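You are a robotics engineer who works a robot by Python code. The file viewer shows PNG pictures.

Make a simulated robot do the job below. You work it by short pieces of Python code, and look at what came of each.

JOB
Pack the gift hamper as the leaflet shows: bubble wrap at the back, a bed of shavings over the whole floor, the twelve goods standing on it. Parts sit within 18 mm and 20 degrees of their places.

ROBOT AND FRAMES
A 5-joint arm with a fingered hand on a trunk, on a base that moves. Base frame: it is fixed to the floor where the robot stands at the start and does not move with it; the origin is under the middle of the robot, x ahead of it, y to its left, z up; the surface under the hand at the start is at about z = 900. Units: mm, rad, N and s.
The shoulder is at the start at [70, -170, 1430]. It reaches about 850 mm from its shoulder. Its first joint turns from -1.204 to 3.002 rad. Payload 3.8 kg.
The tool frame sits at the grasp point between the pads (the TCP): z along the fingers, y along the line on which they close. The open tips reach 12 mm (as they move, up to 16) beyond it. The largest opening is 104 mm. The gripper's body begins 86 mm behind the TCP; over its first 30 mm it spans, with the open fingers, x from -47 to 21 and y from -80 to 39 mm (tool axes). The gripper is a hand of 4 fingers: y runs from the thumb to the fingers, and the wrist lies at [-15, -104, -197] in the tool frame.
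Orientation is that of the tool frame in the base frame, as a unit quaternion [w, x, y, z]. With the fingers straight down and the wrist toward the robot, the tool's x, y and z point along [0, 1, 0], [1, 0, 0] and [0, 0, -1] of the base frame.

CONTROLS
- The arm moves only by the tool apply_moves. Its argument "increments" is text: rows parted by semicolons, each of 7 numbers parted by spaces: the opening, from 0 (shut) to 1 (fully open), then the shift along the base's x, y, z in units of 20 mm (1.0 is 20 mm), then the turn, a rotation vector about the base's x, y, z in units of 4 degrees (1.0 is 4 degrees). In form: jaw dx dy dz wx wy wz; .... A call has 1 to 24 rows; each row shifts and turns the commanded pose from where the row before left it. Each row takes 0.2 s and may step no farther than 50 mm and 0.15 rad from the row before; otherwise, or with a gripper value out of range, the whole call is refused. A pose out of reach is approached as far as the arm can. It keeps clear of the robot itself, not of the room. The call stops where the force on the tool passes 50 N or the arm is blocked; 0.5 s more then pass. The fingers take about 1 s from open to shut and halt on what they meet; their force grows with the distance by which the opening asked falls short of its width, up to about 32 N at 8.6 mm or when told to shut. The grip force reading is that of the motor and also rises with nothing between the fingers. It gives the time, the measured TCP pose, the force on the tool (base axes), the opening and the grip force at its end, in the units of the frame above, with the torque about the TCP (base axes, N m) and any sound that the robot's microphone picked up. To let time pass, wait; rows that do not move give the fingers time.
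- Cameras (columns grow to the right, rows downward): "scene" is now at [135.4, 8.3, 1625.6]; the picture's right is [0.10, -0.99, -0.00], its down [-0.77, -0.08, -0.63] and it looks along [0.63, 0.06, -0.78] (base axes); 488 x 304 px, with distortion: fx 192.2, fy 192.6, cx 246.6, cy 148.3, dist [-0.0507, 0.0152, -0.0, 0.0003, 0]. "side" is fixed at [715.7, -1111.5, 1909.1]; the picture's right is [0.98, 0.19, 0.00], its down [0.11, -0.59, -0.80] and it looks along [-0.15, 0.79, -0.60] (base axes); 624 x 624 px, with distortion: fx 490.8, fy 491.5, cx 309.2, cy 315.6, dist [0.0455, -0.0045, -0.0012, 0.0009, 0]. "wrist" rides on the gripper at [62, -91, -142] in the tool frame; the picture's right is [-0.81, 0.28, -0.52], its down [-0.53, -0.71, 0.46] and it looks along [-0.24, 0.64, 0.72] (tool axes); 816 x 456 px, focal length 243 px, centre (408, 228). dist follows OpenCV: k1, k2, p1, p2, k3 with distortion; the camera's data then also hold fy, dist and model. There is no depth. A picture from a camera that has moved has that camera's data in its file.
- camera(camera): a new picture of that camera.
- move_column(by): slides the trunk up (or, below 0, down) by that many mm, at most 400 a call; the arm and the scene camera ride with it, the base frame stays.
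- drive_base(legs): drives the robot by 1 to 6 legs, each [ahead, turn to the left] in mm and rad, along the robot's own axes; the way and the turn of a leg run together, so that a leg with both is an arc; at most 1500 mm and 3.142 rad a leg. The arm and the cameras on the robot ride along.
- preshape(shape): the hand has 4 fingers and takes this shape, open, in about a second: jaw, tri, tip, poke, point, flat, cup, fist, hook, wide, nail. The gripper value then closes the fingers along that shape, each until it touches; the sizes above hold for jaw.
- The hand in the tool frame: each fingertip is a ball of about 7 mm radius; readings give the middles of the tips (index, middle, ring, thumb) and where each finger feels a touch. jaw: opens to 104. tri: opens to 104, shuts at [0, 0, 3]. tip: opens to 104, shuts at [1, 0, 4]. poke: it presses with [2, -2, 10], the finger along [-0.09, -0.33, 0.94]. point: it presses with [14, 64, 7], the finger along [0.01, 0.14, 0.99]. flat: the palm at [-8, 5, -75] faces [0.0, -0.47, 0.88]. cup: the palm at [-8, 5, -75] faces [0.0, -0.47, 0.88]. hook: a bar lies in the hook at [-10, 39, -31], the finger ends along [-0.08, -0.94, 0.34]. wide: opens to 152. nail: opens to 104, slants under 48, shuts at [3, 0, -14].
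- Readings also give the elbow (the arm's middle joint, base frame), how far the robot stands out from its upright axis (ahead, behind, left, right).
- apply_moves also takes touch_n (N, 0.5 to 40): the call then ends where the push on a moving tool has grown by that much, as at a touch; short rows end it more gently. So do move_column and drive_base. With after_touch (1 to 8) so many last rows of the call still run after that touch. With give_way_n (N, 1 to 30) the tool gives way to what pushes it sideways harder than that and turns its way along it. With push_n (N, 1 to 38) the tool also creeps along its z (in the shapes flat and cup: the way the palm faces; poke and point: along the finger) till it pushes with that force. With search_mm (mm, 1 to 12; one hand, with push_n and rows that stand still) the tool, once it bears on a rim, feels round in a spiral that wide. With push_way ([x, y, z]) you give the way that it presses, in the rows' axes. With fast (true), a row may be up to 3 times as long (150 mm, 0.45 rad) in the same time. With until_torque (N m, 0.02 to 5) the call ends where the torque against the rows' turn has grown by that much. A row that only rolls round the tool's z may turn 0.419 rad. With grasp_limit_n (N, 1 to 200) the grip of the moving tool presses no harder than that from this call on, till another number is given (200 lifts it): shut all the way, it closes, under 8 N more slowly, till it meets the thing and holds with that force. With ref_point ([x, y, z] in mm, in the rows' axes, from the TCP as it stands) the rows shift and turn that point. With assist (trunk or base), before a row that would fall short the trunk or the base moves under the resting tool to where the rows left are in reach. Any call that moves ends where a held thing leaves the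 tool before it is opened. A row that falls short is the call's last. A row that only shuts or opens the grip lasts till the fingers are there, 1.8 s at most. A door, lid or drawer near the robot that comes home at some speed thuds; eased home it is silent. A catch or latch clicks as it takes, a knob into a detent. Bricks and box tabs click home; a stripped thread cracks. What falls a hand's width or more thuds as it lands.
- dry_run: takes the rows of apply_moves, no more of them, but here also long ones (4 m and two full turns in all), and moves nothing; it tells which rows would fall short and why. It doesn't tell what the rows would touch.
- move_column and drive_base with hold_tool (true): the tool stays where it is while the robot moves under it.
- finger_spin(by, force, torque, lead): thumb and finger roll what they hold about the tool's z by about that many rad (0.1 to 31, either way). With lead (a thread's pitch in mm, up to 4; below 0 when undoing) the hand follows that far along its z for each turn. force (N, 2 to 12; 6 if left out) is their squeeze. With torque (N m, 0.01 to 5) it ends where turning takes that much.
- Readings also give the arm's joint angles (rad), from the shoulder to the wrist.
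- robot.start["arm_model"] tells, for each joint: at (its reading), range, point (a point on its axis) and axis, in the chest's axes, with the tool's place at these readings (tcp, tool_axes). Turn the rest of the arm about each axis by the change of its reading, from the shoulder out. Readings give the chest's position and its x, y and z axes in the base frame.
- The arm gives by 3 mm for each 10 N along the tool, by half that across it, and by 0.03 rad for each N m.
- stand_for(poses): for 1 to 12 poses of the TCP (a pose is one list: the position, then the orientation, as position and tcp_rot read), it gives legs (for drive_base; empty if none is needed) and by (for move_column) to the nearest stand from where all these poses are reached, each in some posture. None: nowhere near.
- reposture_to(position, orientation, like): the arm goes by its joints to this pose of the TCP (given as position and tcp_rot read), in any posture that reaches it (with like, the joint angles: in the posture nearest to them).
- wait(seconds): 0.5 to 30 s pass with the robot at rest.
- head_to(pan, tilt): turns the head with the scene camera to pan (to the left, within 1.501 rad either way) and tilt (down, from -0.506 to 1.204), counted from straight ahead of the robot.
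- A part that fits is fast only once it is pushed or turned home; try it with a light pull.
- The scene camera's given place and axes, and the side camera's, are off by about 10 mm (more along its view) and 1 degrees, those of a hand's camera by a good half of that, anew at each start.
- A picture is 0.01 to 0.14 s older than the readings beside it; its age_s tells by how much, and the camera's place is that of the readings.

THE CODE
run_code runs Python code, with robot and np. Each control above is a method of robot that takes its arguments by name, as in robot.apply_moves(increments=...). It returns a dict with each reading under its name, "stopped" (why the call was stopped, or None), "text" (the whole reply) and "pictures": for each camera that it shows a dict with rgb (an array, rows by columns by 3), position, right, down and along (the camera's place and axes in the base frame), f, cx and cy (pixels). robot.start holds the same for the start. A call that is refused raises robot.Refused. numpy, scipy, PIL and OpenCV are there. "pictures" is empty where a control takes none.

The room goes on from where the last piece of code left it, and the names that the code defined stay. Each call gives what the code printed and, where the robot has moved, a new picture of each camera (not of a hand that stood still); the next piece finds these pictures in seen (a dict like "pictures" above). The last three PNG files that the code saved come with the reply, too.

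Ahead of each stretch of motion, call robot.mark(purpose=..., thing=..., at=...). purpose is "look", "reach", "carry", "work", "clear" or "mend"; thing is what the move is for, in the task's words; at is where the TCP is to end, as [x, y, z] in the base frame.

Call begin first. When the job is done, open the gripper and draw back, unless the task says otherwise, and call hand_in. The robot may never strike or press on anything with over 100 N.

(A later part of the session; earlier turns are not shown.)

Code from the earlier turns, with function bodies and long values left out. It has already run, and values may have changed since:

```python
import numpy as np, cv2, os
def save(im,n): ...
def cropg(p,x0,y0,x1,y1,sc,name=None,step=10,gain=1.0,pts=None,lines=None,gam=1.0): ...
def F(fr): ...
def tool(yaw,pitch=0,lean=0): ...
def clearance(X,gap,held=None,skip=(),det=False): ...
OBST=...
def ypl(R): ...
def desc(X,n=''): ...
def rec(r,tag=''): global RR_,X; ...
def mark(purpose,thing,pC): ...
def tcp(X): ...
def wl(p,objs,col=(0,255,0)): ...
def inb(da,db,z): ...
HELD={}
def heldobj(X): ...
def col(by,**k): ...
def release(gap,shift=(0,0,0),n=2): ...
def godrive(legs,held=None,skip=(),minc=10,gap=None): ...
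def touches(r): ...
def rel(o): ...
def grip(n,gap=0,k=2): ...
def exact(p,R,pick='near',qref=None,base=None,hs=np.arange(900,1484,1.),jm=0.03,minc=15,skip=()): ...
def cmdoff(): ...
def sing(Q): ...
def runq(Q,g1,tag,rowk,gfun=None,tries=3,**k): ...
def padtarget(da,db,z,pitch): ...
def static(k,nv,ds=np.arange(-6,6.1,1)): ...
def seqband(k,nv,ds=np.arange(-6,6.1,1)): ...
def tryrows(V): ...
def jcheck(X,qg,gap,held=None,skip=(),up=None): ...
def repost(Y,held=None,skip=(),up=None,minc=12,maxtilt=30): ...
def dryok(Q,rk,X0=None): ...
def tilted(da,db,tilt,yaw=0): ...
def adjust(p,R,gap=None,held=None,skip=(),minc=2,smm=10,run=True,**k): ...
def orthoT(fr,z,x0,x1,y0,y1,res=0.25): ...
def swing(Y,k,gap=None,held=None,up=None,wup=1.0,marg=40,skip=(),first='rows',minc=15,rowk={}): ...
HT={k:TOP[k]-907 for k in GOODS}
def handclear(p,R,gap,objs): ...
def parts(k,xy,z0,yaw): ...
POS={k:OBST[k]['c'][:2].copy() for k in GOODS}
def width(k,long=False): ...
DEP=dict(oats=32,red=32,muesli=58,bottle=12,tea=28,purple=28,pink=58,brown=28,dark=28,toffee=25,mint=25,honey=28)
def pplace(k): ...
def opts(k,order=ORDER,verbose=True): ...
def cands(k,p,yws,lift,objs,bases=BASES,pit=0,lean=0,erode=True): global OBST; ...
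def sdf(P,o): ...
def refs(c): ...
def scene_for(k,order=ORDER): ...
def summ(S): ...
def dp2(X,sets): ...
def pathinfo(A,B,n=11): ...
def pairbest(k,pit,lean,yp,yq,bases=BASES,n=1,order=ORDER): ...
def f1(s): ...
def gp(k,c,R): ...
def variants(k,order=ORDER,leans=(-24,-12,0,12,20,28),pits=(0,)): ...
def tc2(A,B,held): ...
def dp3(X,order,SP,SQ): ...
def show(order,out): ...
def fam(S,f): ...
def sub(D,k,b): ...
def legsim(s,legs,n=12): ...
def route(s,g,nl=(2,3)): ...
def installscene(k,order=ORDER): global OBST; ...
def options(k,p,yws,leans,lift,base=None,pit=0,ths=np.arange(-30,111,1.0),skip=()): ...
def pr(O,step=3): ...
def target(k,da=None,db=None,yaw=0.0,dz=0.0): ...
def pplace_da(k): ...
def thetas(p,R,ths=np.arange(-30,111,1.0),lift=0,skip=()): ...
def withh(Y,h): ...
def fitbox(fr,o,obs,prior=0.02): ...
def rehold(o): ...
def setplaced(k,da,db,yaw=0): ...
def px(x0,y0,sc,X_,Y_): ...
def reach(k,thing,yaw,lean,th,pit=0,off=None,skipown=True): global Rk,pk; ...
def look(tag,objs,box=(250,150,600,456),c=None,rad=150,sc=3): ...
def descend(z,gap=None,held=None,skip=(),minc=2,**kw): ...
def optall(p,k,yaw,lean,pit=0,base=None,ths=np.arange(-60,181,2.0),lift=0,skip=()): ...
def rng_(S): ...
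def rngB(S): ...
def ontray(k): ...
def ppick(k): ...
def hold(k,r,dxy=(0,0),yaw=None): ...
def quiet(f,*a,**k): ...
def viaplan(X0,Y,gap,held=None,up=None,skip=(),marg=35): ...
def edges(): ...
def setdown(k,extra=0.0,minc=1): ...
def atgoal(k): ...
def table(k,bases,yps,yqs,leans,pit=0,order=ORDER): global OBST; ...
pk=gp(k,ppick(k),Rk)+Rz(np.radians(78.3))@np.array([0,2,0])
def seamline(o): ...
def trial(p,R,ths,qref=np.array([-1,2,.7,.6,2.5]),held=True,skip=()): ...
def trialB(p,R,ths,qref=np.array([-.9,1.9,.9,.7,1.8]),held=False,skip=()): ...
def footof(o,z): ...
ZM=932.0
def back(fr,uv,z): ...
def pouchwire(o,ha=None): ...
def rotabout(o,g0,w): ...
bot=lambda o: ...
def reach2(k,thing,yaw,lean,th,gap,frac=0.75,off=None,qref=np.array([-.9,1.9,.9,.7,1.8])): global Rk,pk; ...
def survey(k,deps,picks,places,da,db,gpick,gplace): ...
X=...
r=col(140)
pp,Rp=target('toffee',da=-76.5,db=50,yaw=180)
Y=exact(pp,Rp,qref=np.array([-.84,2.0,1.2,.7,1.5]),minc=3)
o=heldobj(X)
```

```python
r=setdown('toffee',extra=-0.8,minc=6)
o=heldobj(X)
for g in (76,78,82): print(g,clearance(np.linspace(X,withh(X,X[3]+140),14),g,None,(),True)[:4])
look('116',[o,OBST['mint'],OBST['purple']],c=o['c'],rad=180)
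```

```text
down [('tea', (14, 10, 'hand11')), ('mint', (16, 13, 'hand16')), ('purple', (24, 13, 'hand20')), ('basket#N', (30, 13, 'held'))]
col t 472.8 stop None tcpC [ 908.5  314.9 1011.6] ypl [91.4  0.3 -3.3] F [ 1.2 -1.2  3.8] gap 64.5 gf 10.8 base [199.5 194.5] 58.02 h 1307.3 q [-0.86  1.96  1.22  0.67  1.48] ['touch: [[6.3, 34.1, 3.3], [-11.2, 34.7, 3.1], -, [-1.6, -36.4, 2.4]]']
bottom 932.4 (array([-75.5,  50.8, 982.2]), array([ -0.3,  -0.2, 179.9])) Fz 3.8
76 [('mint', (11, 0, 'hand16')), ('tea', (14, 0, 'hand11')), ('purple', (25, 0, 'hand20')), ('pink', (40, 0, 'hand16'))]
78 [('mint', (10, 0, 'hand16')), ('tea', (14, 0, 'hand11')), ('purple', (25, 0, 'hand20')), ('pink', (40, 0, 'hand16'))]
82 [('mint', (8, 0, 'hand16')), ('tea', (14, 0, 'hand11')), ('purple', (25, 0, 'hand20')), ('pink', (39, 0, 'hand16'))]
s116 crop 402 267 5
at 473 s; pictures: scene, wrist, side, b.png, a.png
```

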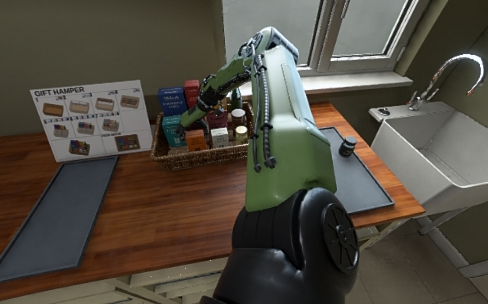

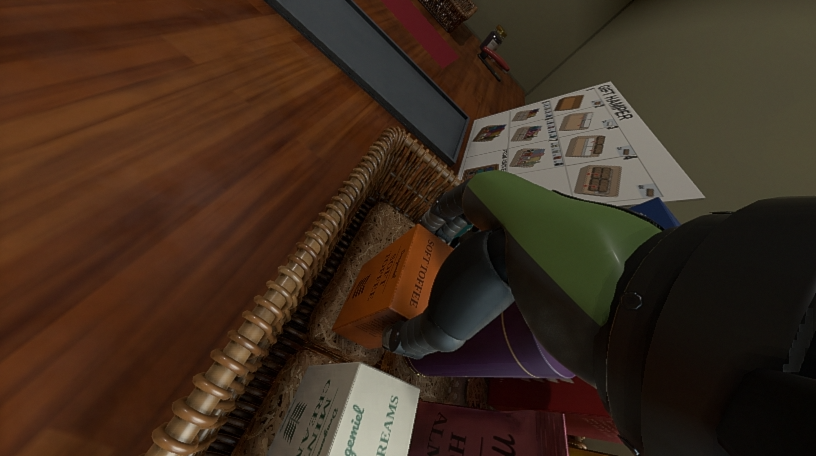

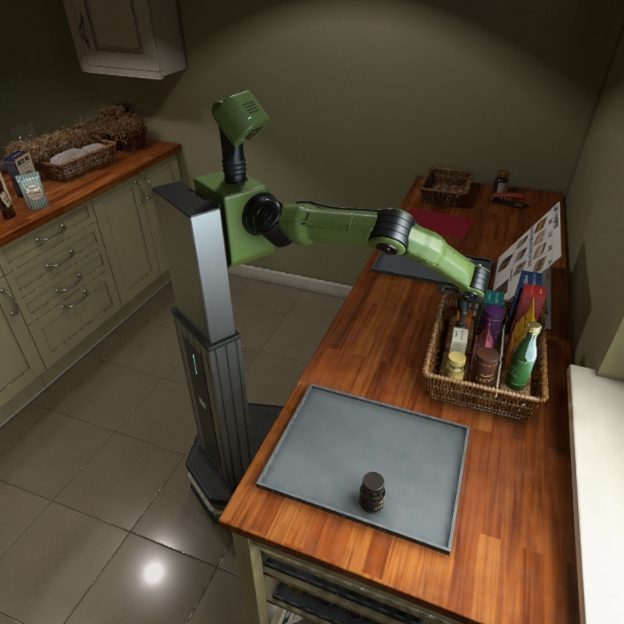

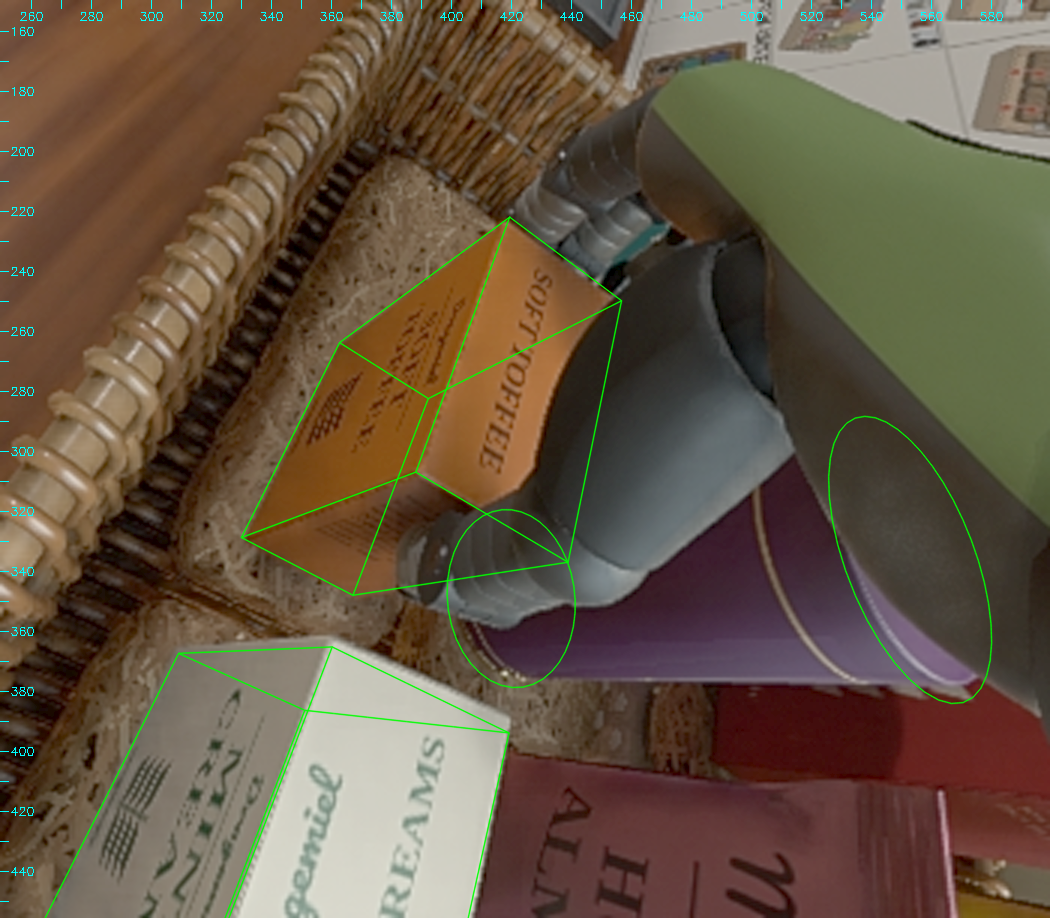

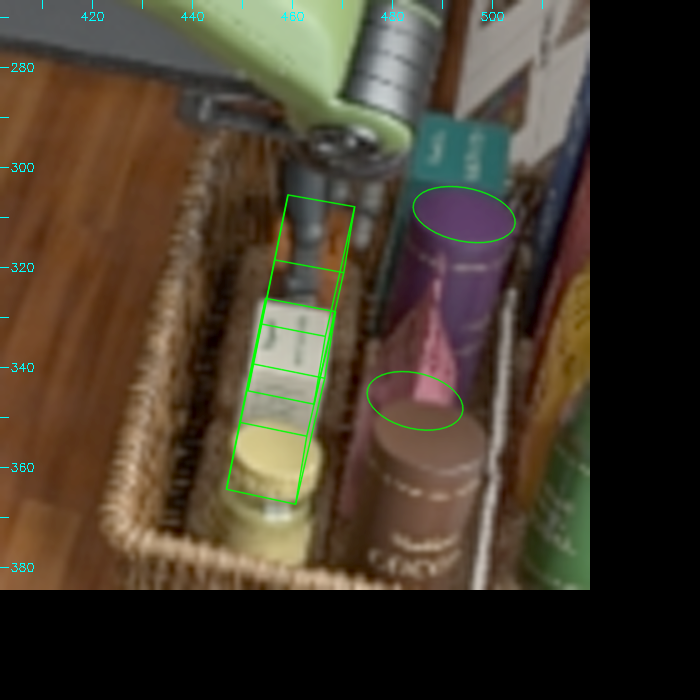

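```python
mark('clear','toffee box',tcp(X)+[0,0,120])
release(78,n=2)
HELD.clear();setplaced('toffee',-76,49,0)
col(120)
look('117',[OBST['toffee'],OBST['mint'],OBST['tea']],c=OBST['toffee']['c'],rad=200)
POS['dark']=POS['dark']+[-1.8,-1.2];OBST.update(ontray('dark'))
p=F('w101');c0=POS['dark']
rings=[np.c_[c0[0]+r_*np.cos(np.linspace(0,6.29,30)),c0[1]+r_*np.sin(np.linspace(0,6.29,30)),np.full(30,907+z_)] for r_,z_ in ((26.5,0),(26.5,50),(22.5,70),(22.5,86))]
p=F('w90');save(cropg(p,220,340,370,456,7,gam=0.6,lines=wl(p,rings)),'c.png')
survey('dark',(8,38),[(15,-3),(30,-3)],[(80,-3),(90,-3),(100,-3)],-76,137,78,60)
```

```text
open t 475.2 stop None tcpC [ 909.1  314.9 1011.9] ypl [91.4  0.1 -3.1] F [-0.2  0.7  0.6] gap 77.5 gf 0.1 base [199.8 194.8] 58.02 h 1307.3 q [-0.86  1.97  1.22  0.68  1.48] ['mean force: [0.09, -0.19, -0.03]', "joints allow a turn about the tool's z of: [0.0, 0.0]"]
col t 477.2 stop None tcpC [ 909.7  312.9 1131.3] ypl [91.4  0.1 -3. ] F [0.8 0.2 0.1] gap 77.5 gf 0.0 base [200.2 193.8] 58.02 h 1426.7 q [-0.86  1.96  1.21  0.68  1.48] []
s117 crop 396 261 5
8 pick 15 -3 (78.0, 'counter', 5) (array([-4., 48.]), [[1061.38, -0.74, 2.46, 1.01, 0.81, 2.18], [1358.55, -0.94, 1.71, 1.08, 0.4, 1.75], [1447.47, -0.83, 1.11, 0.37, 0.78, 1.53]])
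8 pick 30 -3 (78.0, 'counter', 5) (array([ 2., 44.]), [[1003.5, -0.71, 2.36, 0.73, 1.2, 1.97], [1314.66, -0.91, 1.78, 0.98, 0.68, 1.58], [1400.35, -0.88, 1.22, 0.38, 0.99, 1.38]])
8    place 80 -3 (8.1, 'toffee', 16) (array([51., 90.]), [[1081.07, -0.63, 2.46, 1.18, 0.81, 2.05], [1358.78, -0.9, 1.87, 1.28, 0.39, 1.66], [1482.75, -0.9, 1.3, 0.91, 0.52, 1.4]])
8    place 90 -3 (6.0, 'toffee', 16) (array([ 54., 105.]), [[1094.46, -0.64, 2.37, 1.12, 0.93, 1.87], [1363.92, -0.9, 1.8, 1.17, 0.57, 1.49], [1483.75, -0.84, 1.07, 0.36, 0.99, 1.23]])
8    place 100 -3 (5.1, 'toffee', 16) (array([ 57., 103.]), [[1045.41, -0.62, 2.35, 0.92, 1.22, 1.76], [1363.75, -0.92, 1.75, 1.05, 0.76, 1.34], [1451.13, -0.9, 1.15, 0.37, 1.12, 1.15]])
38 pick 15 -3 (48.0, 'counter', 5) (array([-4., 48.]), [[1031.38, -0.74, 2.46, 1.01, 0.81, 2.18], [1328.55, -0.94, 1.71, 1.08, 0.4, 1.75], [1417.47, -0.83, 1.11, 0.37, 0.78, 1.53]])
38 pick 30 -3 (48.0, 'counter', 5) (array([ 2., 44.]), [[973.5, -0.71, 2.36, 0.73, 1.2, 1.97], [1284.66, -0.91, 1.78, 0.98, 0.68, 1.58], [1370.35, -0.88, 1.22, 0.38, 0.99, 1.38]])
38    place 80 -3 (3.9, 'basket#L', 1) (array([ 51., 101.]), [[979.34, -0.59, 2.51, 1.03, 1.0, 2.11], [1364.28, -0.92, 1.73, 1.22, 0.39, 1.59], [1483.35, -0.83, 1.09, 0.57, 0.72, 1.33]])
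38    place 90 -3 (2.1, 'toffee', 18) (array([ 54., 105.]), [[1064.46, -0.64, 2.37, 1.12, 0.93, 1.87], [1361.06, -0.92, 1.69, 1.12, 0.57, 1.44], [1453.75, -0.84, 1.07, 0.36, 0.99, 1.23]])
38    place 100 -3 (0.9, 'toffee', 18) (array([ 57., 103.]), [[1015.41, -0.62, 2.35, 0.92, 1.22, 1.76], [1340.28, -0.92, 1.72, 1.04, 0.76, 1.33], [1421.13, -0.9, 1.15, 0.37, 1.12, 1.15]])
at 477 s; pictures: scene, wrist, side, b.png, a.png, c.png
```

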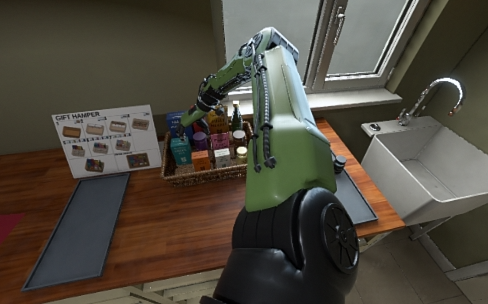

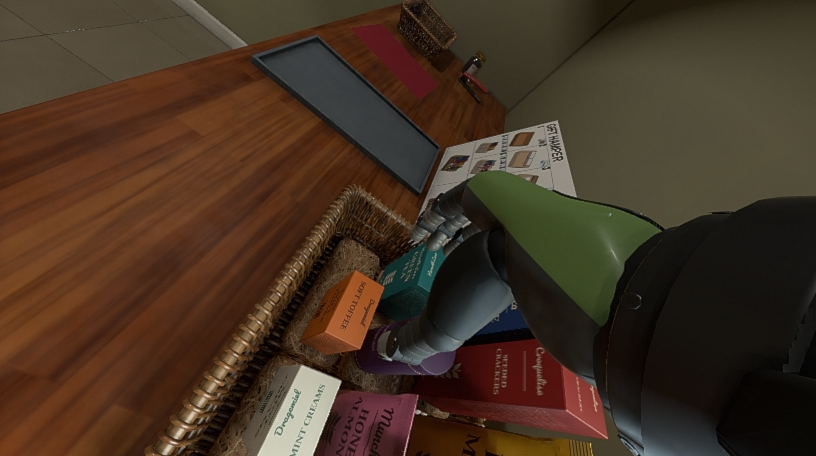

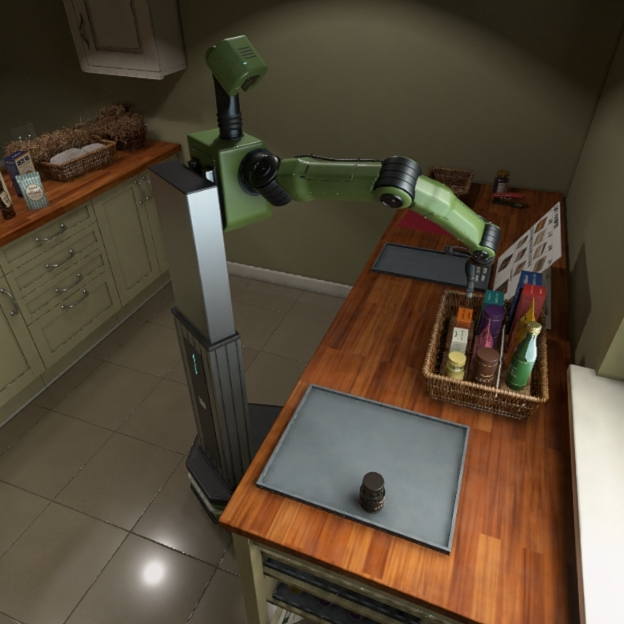

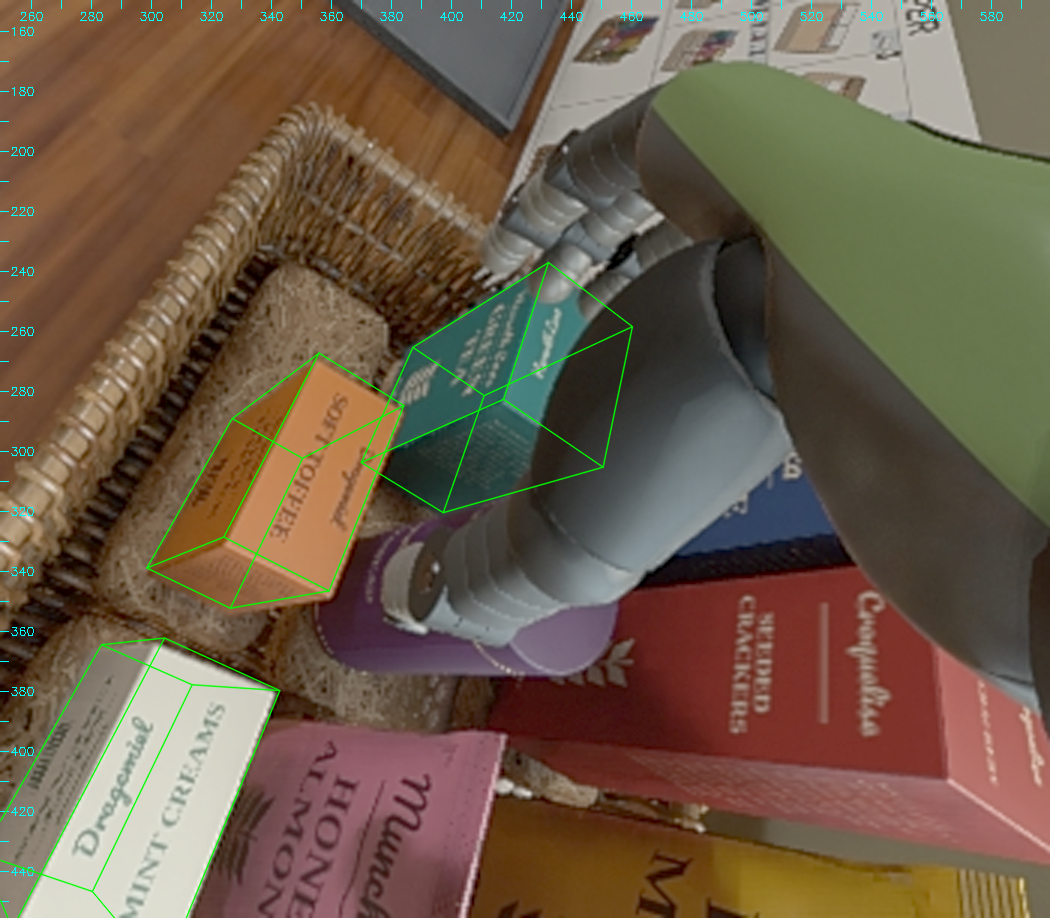

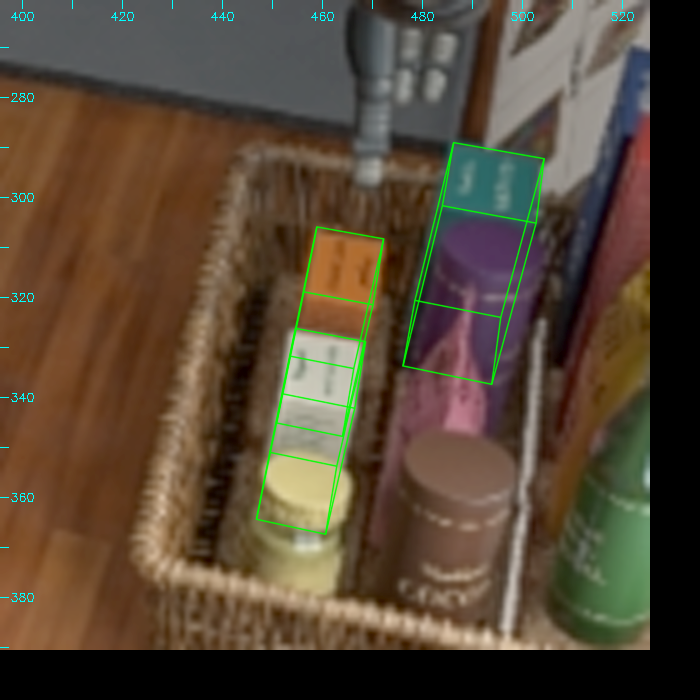

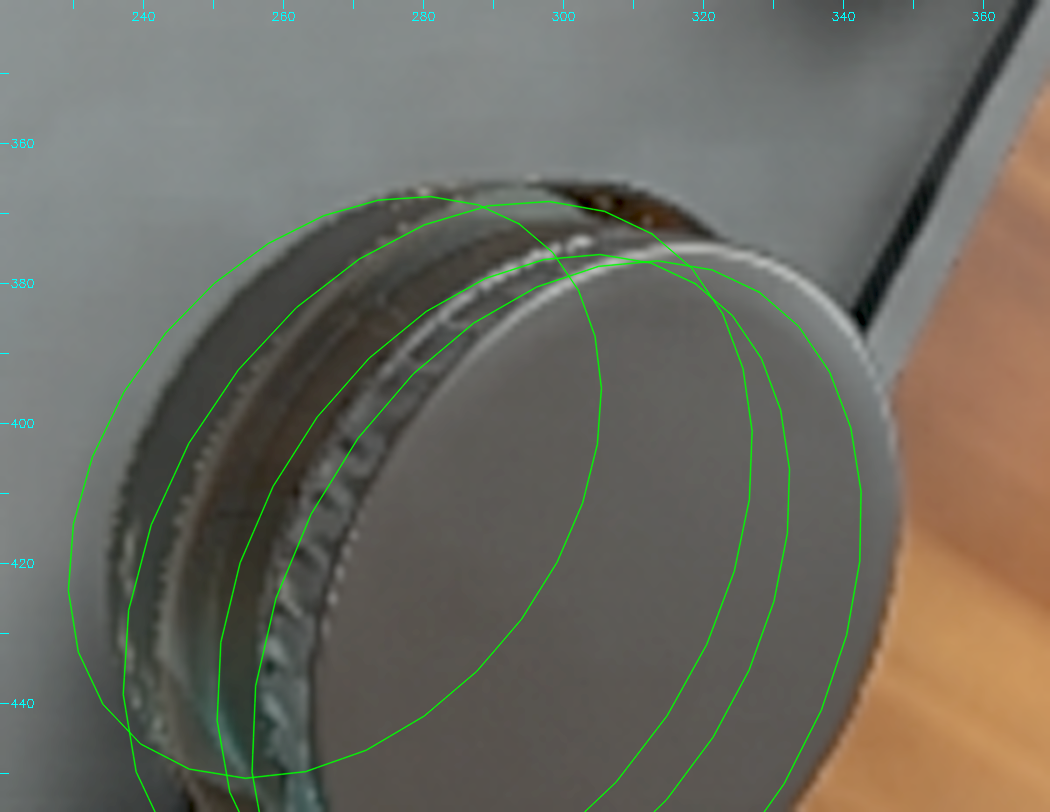

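```python
k='dark';DEP['dark']=9.5;POS['dark']=POS['dark']+[1.2,0.4];OBST.update(ontray('dark'));setplaced('toffee',-76,48,0)
R_=tool(20,0,0);p_=gp('dark',ppick('dark'),R_)+R_@[-4,0,0]
trial(p_,R_,(6,9,12,15,18),qref=np.array([-.9,2,1.1,.6,1.8]),held=False,skip=('dark','dark#t'))
rest={k_:v for k_,v in OBST.items() if not k_.startswith('dark')}
for yw in (75,80,85,90):
    R2=tool(yw+.7,0,0);p2=gp('dark',inb(-76,136,ZM+HT['dark']-9.5),R2)+R2@[-4,0,0];S=thetas(p2,R2)
    print(yw,handclear(p2,R2,54,rest),np.degrees(S[[0,-1],2]).round(),S[[0,len(S)//2,-1],3:].round(2).tolist())
```

```text
6 [1206.18   -0.85    2.12    1.06    0.68    1.93] [ 731. -292. 1131.] [ 795. -306. 1207.] drive [('pink#t', (51, 3, 'hand10'))]
 joint line: len 100.0 dev 3.0 sink 0.0 tilt None [('dark#t', (129, 0, 'hand5')), ('dark', (145, 0, 'hand5')), ('counter', (222, 0, 'hand5')), ('basket#r', (321, 0, 'hand1'))]
9 [1242.63   -0.88    2.03    1.06    0.64    1.88] [ 755. -264. 1131.] [ 795. -306. 1171.] drive [('pink#t', (51, 3, 'hand10'))]
 joint line: len 70.0 dev 2.0 sink 0.0 tilt None [('dark#t', (135, 0, 'hand5')), ('dark', (149, 0, 'hand5')), ('counter', (222, 0, 'hand5')), ('basket#r', (290, 0, 'hand1'))]
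12 [1272.01   -0.9     1.94    1.05    0.61    1.83] [ 779. -234. 1131.] [ 795. -306. 1141.] drive [('pink#t', (51, 3, 'hand10'))]
 joint line: len 74.0 dev 1.0 sink 0.0 tilt None [('dark#t', (134, 11, 'hand15')), ('dark', (149, 8, 'hand15')), ('counter', (222, 0, 'hand5')), ('basket#r', (260, 0, 'hand1'))]
15 [1296.8    -0.91    1.86    1.02    0.6     1.79] [ 800. -203. 1131.] [ 795. -306. 1117.] drive [('pink#t', (51, 4, 'hand10'))]
 joint line: len 104.0 dev 3.0 sink 0.0 tilt None [('dark#t', (114, 49, 'hand5')), ('dark', (130, 49, 'hand5')), ('counter', (206, 49, 'hand5')), ('basket#r', (231, 0, 'hand1'))]
18 [1318.24   -0.92    1.78    0.99    0.6     1.75] [ 820. -171. 1131.] [ 795. -306. 1095.] drive [('pink#t', (51, 4, 'hand10'))]
 joint line: len 142.0 dev 6.0 sink 0.0 tilt None [('dark#t', (93, 49, 'hand5')), ('dark', (108, 49, 'hand5')), ('counter', (185, 49, 'hand5')), ('basket#r', (204, 0, 'hand1'))]
75 (6.6, 'tea', 12) [51. 91.] [[1081.27, -0.65, 2.45, 1.16, 0.82, 2.14], [1369.47, -0.91, 1.81, 1.24, 0.4, 1.73], [1480.54, -0.9, 1.28, 0.86, 0.55, 1.5]]
80 (10.2, 'toffee', 16) [53. 95.] [[1113.2, -0.67, 2.38, 1.17, 0.82, 2.02], [1360.5, -0.91, 1.82, 1.2, 0.49, 1.67], [1482.01, -0.89, 1.22, 0.71, 0.7, 1.42]]
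85 (9.5, 'toffee', 16) [ 55. 104.] [[1137.96, -0.7, 2.31, 1.15, 0.85, 1.91], [1384.86, -0.92, 1.7, 1.1, 0.59, 1.55], [1474.37, -0.85, 1.09, 0.37, 0.99, 1.34]]
90 (9.0, 'toffee', 16) [ 56. 103.] [[1024.32, -0.62, 2.38, 0.89, 1.2, 1.95], [1367.74, -0.92, 1.74, 1.07, 0.68, 1.5], [1458.02, -0.88, 1.13, 0.38, 1.05, 1.3]]
at 477 s; pictures: none, as the robot has not moved
```

```python
reach('dark','dark jar',20,0,14,off=R_@np.array([-4,0,0]))
print(pk)
def jarrings(c0,z0): return [np.c_[c0[0]+r_*np.cos(np.linspace(0,6.29,30)),c0[1]+r_*np.sin(np.linspace(0,6.29,30)),np.full(30,z0+z_)] for r_,z_ in ((26.5,0),(26.5,50),(22.5,70),(22.5,86))]
look('118',jarrings(POS['dark'],907),c=OBST['dark']['c'],rad=120,box=(300,240,440,380),sc=7)
```

```text
drive [[0.0, -0.77]] a max 200.0 [('pink#t', (51, 3, 'hand10')), ('purple', (56, 1, 'hand10')), ('brown', (74, 5, 'hand5'))]
drive t 479.8 stop None tcpC [ 804.2 -196.7 1130.9] ypl [48.9  0.1 -3. ] F [-0.5  0.  -1.2] gap 77.1 gf 0.0 base [199.9 194.6] 15.49 h 1425.0 q [-0.86  1.97  1.21  0.68  1.48] []
pick base [200. 195.] 15.5 h 1299.0 q [-0.91  1.85  1.01  0.61  1.78] tcp [ 794.7 -305.6  986.7] ypl [20. -0.  0.] elbow [ 488. -240. 1333.]
 joint line: len 111.0 dev 4.0 sink 0.0 tilt None [('dark#t', (110, 49, 'hand5')), ('dark', (125, 49, 'hand5')), ('counter', (202, 49, 'hand5')), ('basket#r', (225, 0, 'hand1'))]
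repost t 480.9 stop None tcpC [ 793.1 -304.  1111.7] ypl [20.1  0.2  0.1] F [ 0.1 -0.6 -0.7] gap 77.1 gf 0.1 base [199.1 195.3] 15.51 h 1426.2 q [-0.91  1.84  1.02  0.6   1.78] []
   off by [-1.6  1.6 -0.5] [ 0.   -0.    0.01 -0.01 -0.  ]
[ 794.857 -305.493  986.625]
s118 crop 318 440 6
at 481 s; pictures: scene, wrist, side, b.png, a.png
```

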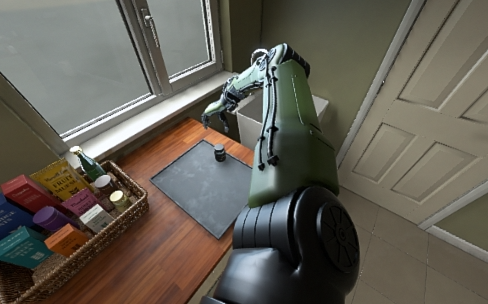

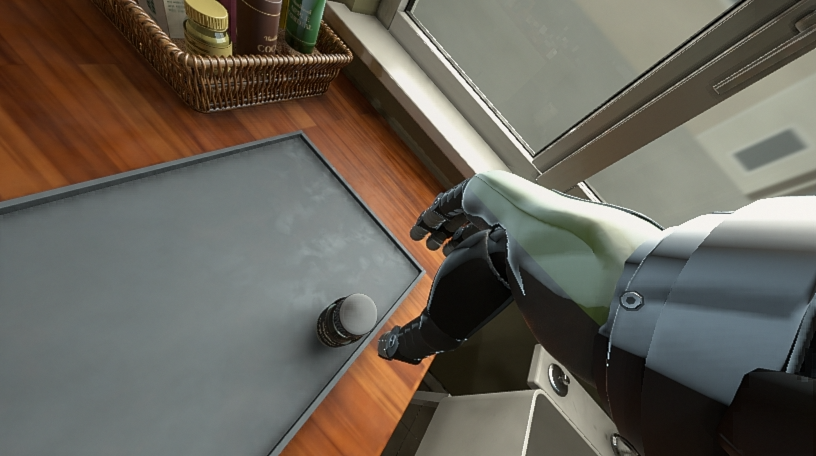

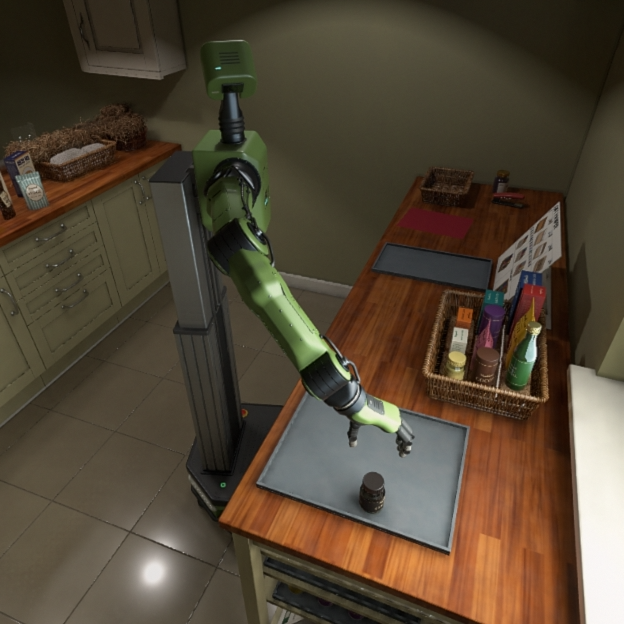

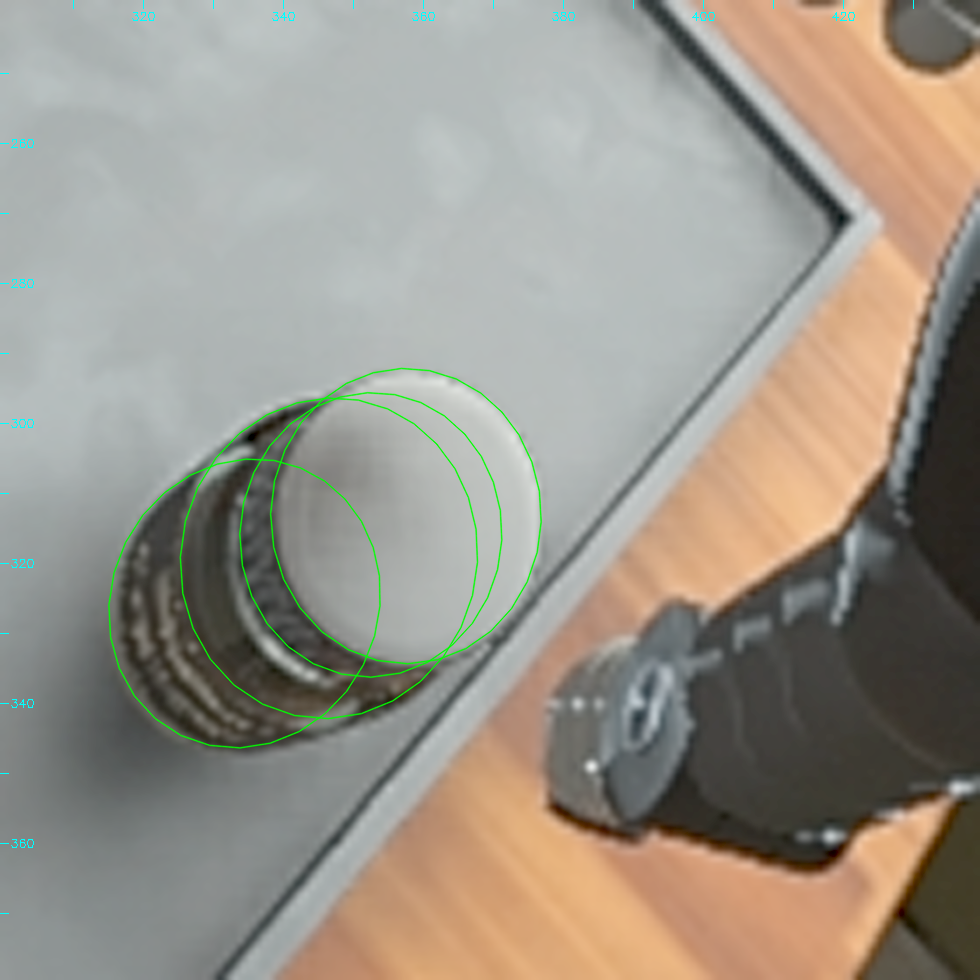

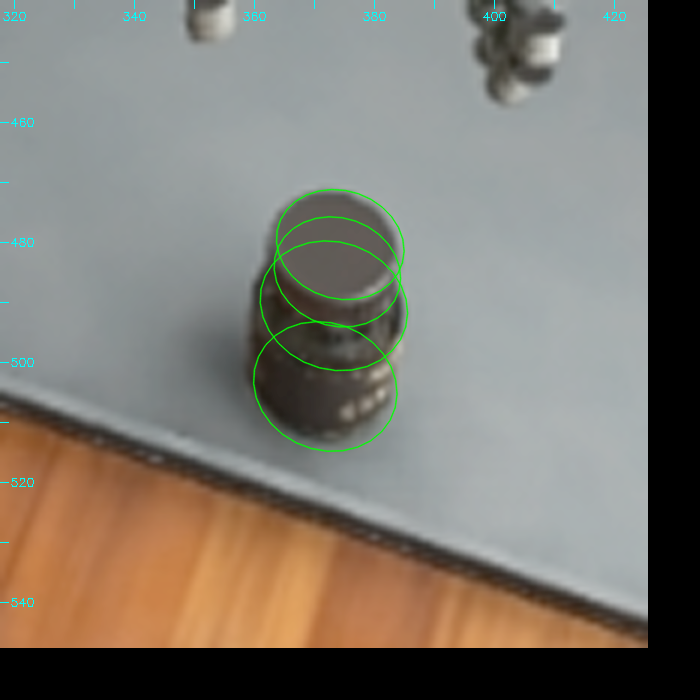

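```python
descend(pk[2]+0.5,skip=('dark','dark#t'),minc=8)
print(tcp(X)-pk)
if np.linalg.norm(RR_['force'])<3 and abs(tcp(X)[2]-pk[2]-1)<3.5:
    r=grip(16)
    print([l for l in r['text'].split('\n') if 'fingertips' in l])
look('119',jarrings(POS['dark'],907),c=OBST['dark']['c'],rad=120,box=(330,210,480,360),sc=6)
```

```text
down [('counter', (77, 13, 'hand5')), ('basket#r', (313, 13, 'hand2')), ('basket#n', (314, 13, 'hand2')), ('basket#R', (321, 13, 'hand2'))]
col t 482.9 stop None tcpC [ 794.6 -304.7  987.6] ypl [20.1  0.1 -0.2] F [-0.4 -0.3 -0.4] gap 77.1 gf 0.0 base [199.5 194.1] 15.51 h 1302.0 q [-0.91  1.85  1.02  0.6   1.78] []
[-0.265  0.757  0.975]
grip t 485.0 stop None tcpC [ 794.5 -305.   987.1] ypl [20.1 -0.1 -0.2] F [-0.5  0.3  0.5] gap 38.6 gf 15.9 base [200.3 193.9] 15.51 h 1302.1 q [-0.91  1.84  1.02  0.6   1.78] ['mean force: [0.27, 0.15, 0.22]', 'touch: [[4.4, 21.2, 3.9], [-9.5, 22.4, 3.8], -, [-1.2, -22.6, 3.4]]', "joints allow a turn about the tool's z of: [0.0, 0.0]"]
['fingertips: [[5.6, 25.3, 3.6], [-12.7, 26.8, 4.0], [-26.1, 21.9, 1.6], [-0.1, -26.9, 2.8]]']
s119 crop 318 440 6
at 485 s; pictures: scene, wrist, side, b.png, a.png
```

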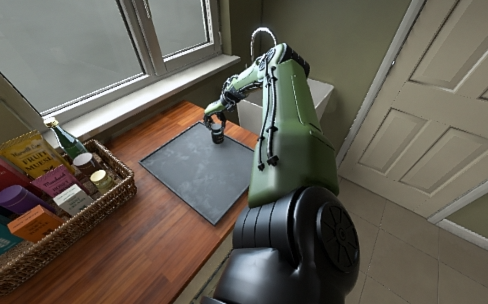

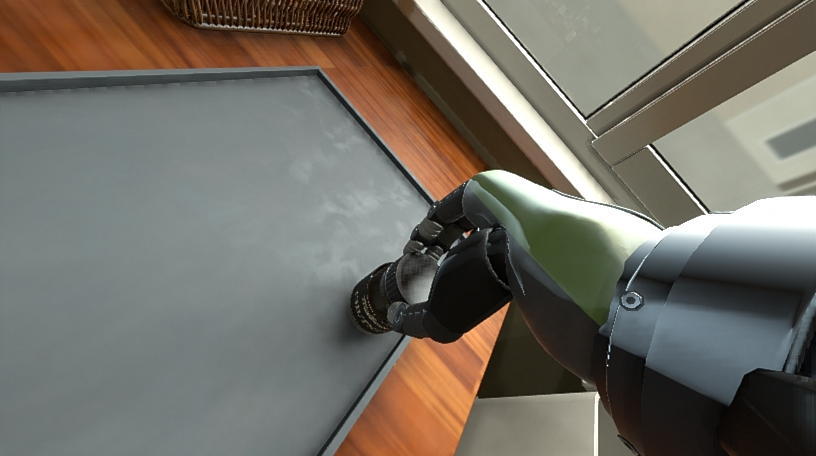

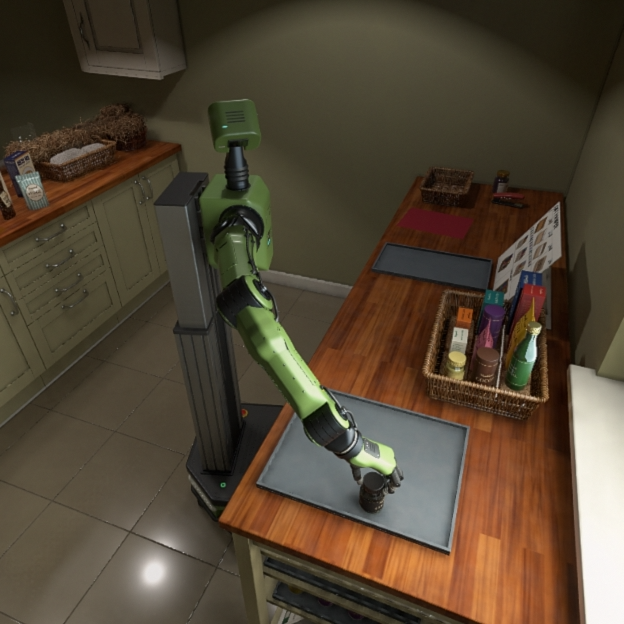

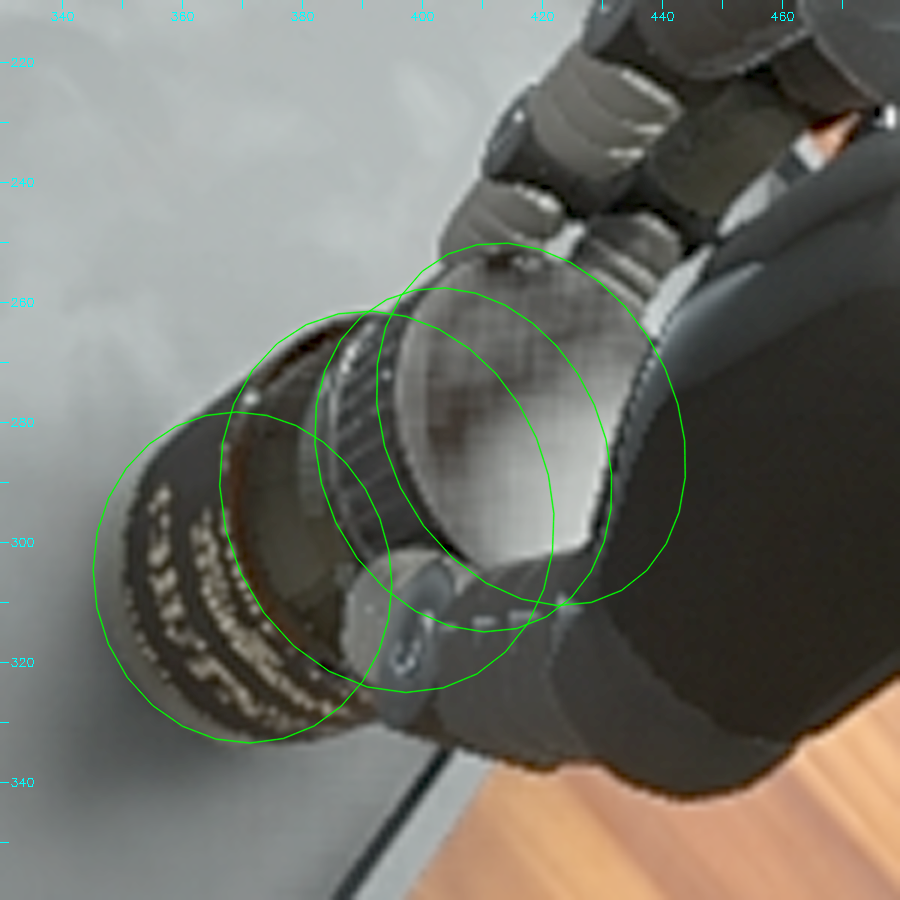

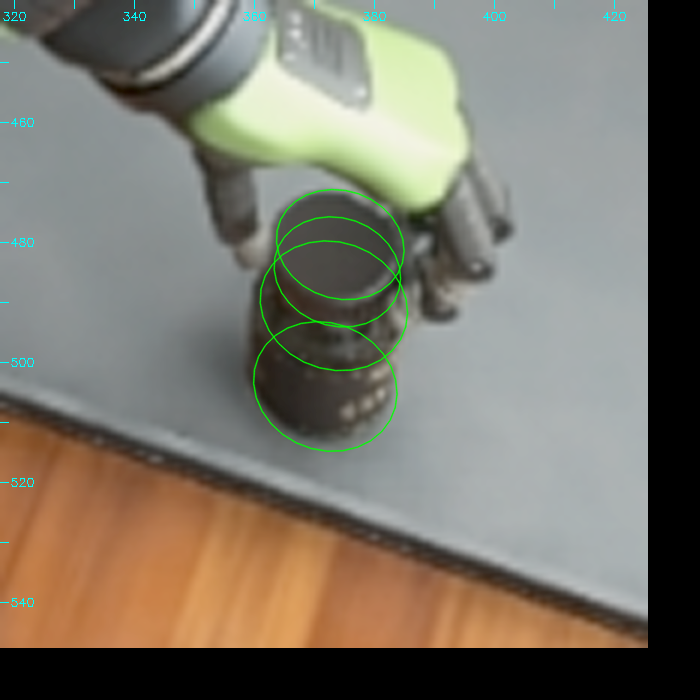

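```python
hold('dark',r,dxy=(0.6,-1.2),yaw=0);edges()
Xs=X.copy()
pp,Rp=target('dark',da=-76,db=136,yaw=62);print(pp,ypl(Rp),handclear(pp,Rp,54,OBST))
X=withh(Xs,Xs[3]+140)
try:
    o_=trialB(pp,Rp,(57,59,61,63,65),qref=np.array([-.85,2.1,1.2,.6,1.8]),held=True)
finally: X=Xs.copy()
```

```text
width 44.4 mid -0.4
model offset along the closing line 0.2
held dark [-5.9 -0.4 37.1] 3
[ 902.336  400.681 1012.1  ] [82.896  0.013 -0.156] (10.5, 'toffee', 16)
57 [1214.76   -0.77    2.21    1.25    0.65    1.87] [ 863. -116. 1239.] [ 902.  400. 1239.] drive [('pink#t', (79, 7, 'held')), ('red', (83, 9, 'held'))]
 joint line: len 232.0 dev 14.0 sink 0.0 tilt 1.1 [('counter', (140, 0, 'held')), ('basket#r', (207, 49, 'held')), ('basket#n', (208, 49, 'held')), ('basket#R', (217, 49, 'held'))]
59 [1247.45   -0.8     2.14    1.26    0.6     1.82] [ 852. -139. 1207.] [ 902.  400. 1207.] drive [('pink#t', (49, 8, 'held')), ('purple', (54, 10, 'held'))]
 joint line: len 194.0 dev 10.0 sink 0.0 tilt 0.7 [('counter', (140, 0, 'held')), ('basket#r', (202, 49, 'held')), ('basket#n', (203, 49, 'held')), ('basket#R', (211, 49, 'held'))]
61 [1274.12   -0.83    2.08    1.26    0.57    1.78] [ 840. -162. 1180.] [ 902.  400. 1180.] drive [('pink#t', (25, 8, 'held')), ('purple', (30, 10, 'held'))]
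 joint line: len 160.0 dev 7.0 sink 0.0 tilt 0.4 [('counter', (140, 0, 'held')), ('basket#r', (207, 49, 'held')), ('basket#n', (208, 49, 'held')), ('basket#R', (216, 49, 'held'))]
63 [1296.92   -0.85    2.02    1.25    0.55    1.75] [ 827. -184. 1157.] [ 902.  400. 1157.] drive [('pink#t', (2, 8, 'held')), ('purple', (8, 10, 'held'))]
 joint line: len 129.0 dev 5.0 sink 0.0 tilt 0.2 [('counter', (140, 0, 'held')), ('basket#r', (218, 49, 'held')), ('basket#n', (219, 49, 'held')), ('basket#R', (228, 49, 'held'))]
65 [1316.96   -0.87    1.96    1.24    0.53    1.71] [ 813. -206. 1137.] [ 902.  401. 1137.] drive [('pink#t', (1, 8, 'held')), ('purple', (3, 10, 'held'))]
 joint line: len 102.0 dev 3.0 sink 0.0 tilt 0.1 [('counter', (140, 0, 'held')), ('basket#r', (234, 49, 'held')), ('basket#n', (235, 49, 'held')), ('basket#R', (244, 49, 'held'))]
at 485 s; pictures: none, as the robot has not moved
```

```python
mark('carry','dark jar',pp)
r=col(140)
T=touches(r);assert T[3] is not None and r['finger_gap']>33
Y=exact(pp,Rp,qref=np.array([-.8,2.14,1.26,.6,1.82]),base=np.r_[X[:2],np.radians(60)],minc=3)
repost(Y,held=HELD['S'],up=HELD['up'])
godrive([[0,np.radians(59.6)-X[2]]],held=HELD['S'])
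o=heldobj(X);print(rel(o))
look('120',jarrings(o['c'][:2],o['c'][2]-43)+[footof(o,ZM),OBST['toffee'],OBST['tea']],c=o['c']-[0,0,100],rad=240)
```

```text
col t 487.1 stop None tcpC [ 793.4 -305.3 1125.7] ypl [20.1 -0.1 -0.1] F [-0.6 -0.2 -3.2] gap 37.2 gf 15.8 base [199.7 193.5] 15.51 h 1441.8 q [-0.91  1.84  1.03  0.59  1.78] ['touch: [[3.5, 19.7, 4.2], [-9.6, 21.6, 4.3], -, [-0.4, -22.2, 2.9]]']
 joint line: len 178.0 dev 9.0 sink 0.0 tilt 0.6 [('counter', (139, 0, 'held')), ('basket#r', (204, 49, 'held')), ('basket#n', (205, 49, 'held')), ('basket#R', (214, 49, 'held'))]
repost t 488.4 stop None tcpC [ 845.5 -151.5 1194.2] ypl [38.3 -0.  -0.2] F [ 0.1 -0.5 -1.6] gap 37.1 gf 15.5 base [199.8 193.2] 15.5 h 1444.2 q [-0.82  2.12  1.26  0.58  1.8 ] ['touch: [[4.1, 20.7, 3.9], [-9.3, 22.3, 4.4], -, [-0.3, -21.6, 3.2]]']
   off by [-0.5 -0.3  0.3] [-0.    0.    0.   -0.01 -0.  ]
 drive [[0.0, 0.77]] a max 200.0 [('pink#t', (37, 8, 'held')), ('purple', (42, 10, 'held')), ('brown', (61, 6, 'held'))]
drive t 491.0 stop None tcpC [ 899.7  409.3 1193.5] ypl [83.5 -0.   0. ] F [ 0.9 -1.9 -3.1] gap 36.1 gf 16.6 base [199.9 194.3] 60.71 h 1443.3 q [-0.82  2.11  1.26  0.58  1.8 ] ['touch: [[4.3, 20.5, 3.8], [-9.8, 22.4, 4.4], -, [-1.4, -22.2, 2.7]]']
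(array([ -78.5,  144.7, 1156.5]), array([-0.1, -0. , 62.6]))
s120 crop 391 212 4
at 491 s; pictures: scene, wrist, side, b.png, a.png
```

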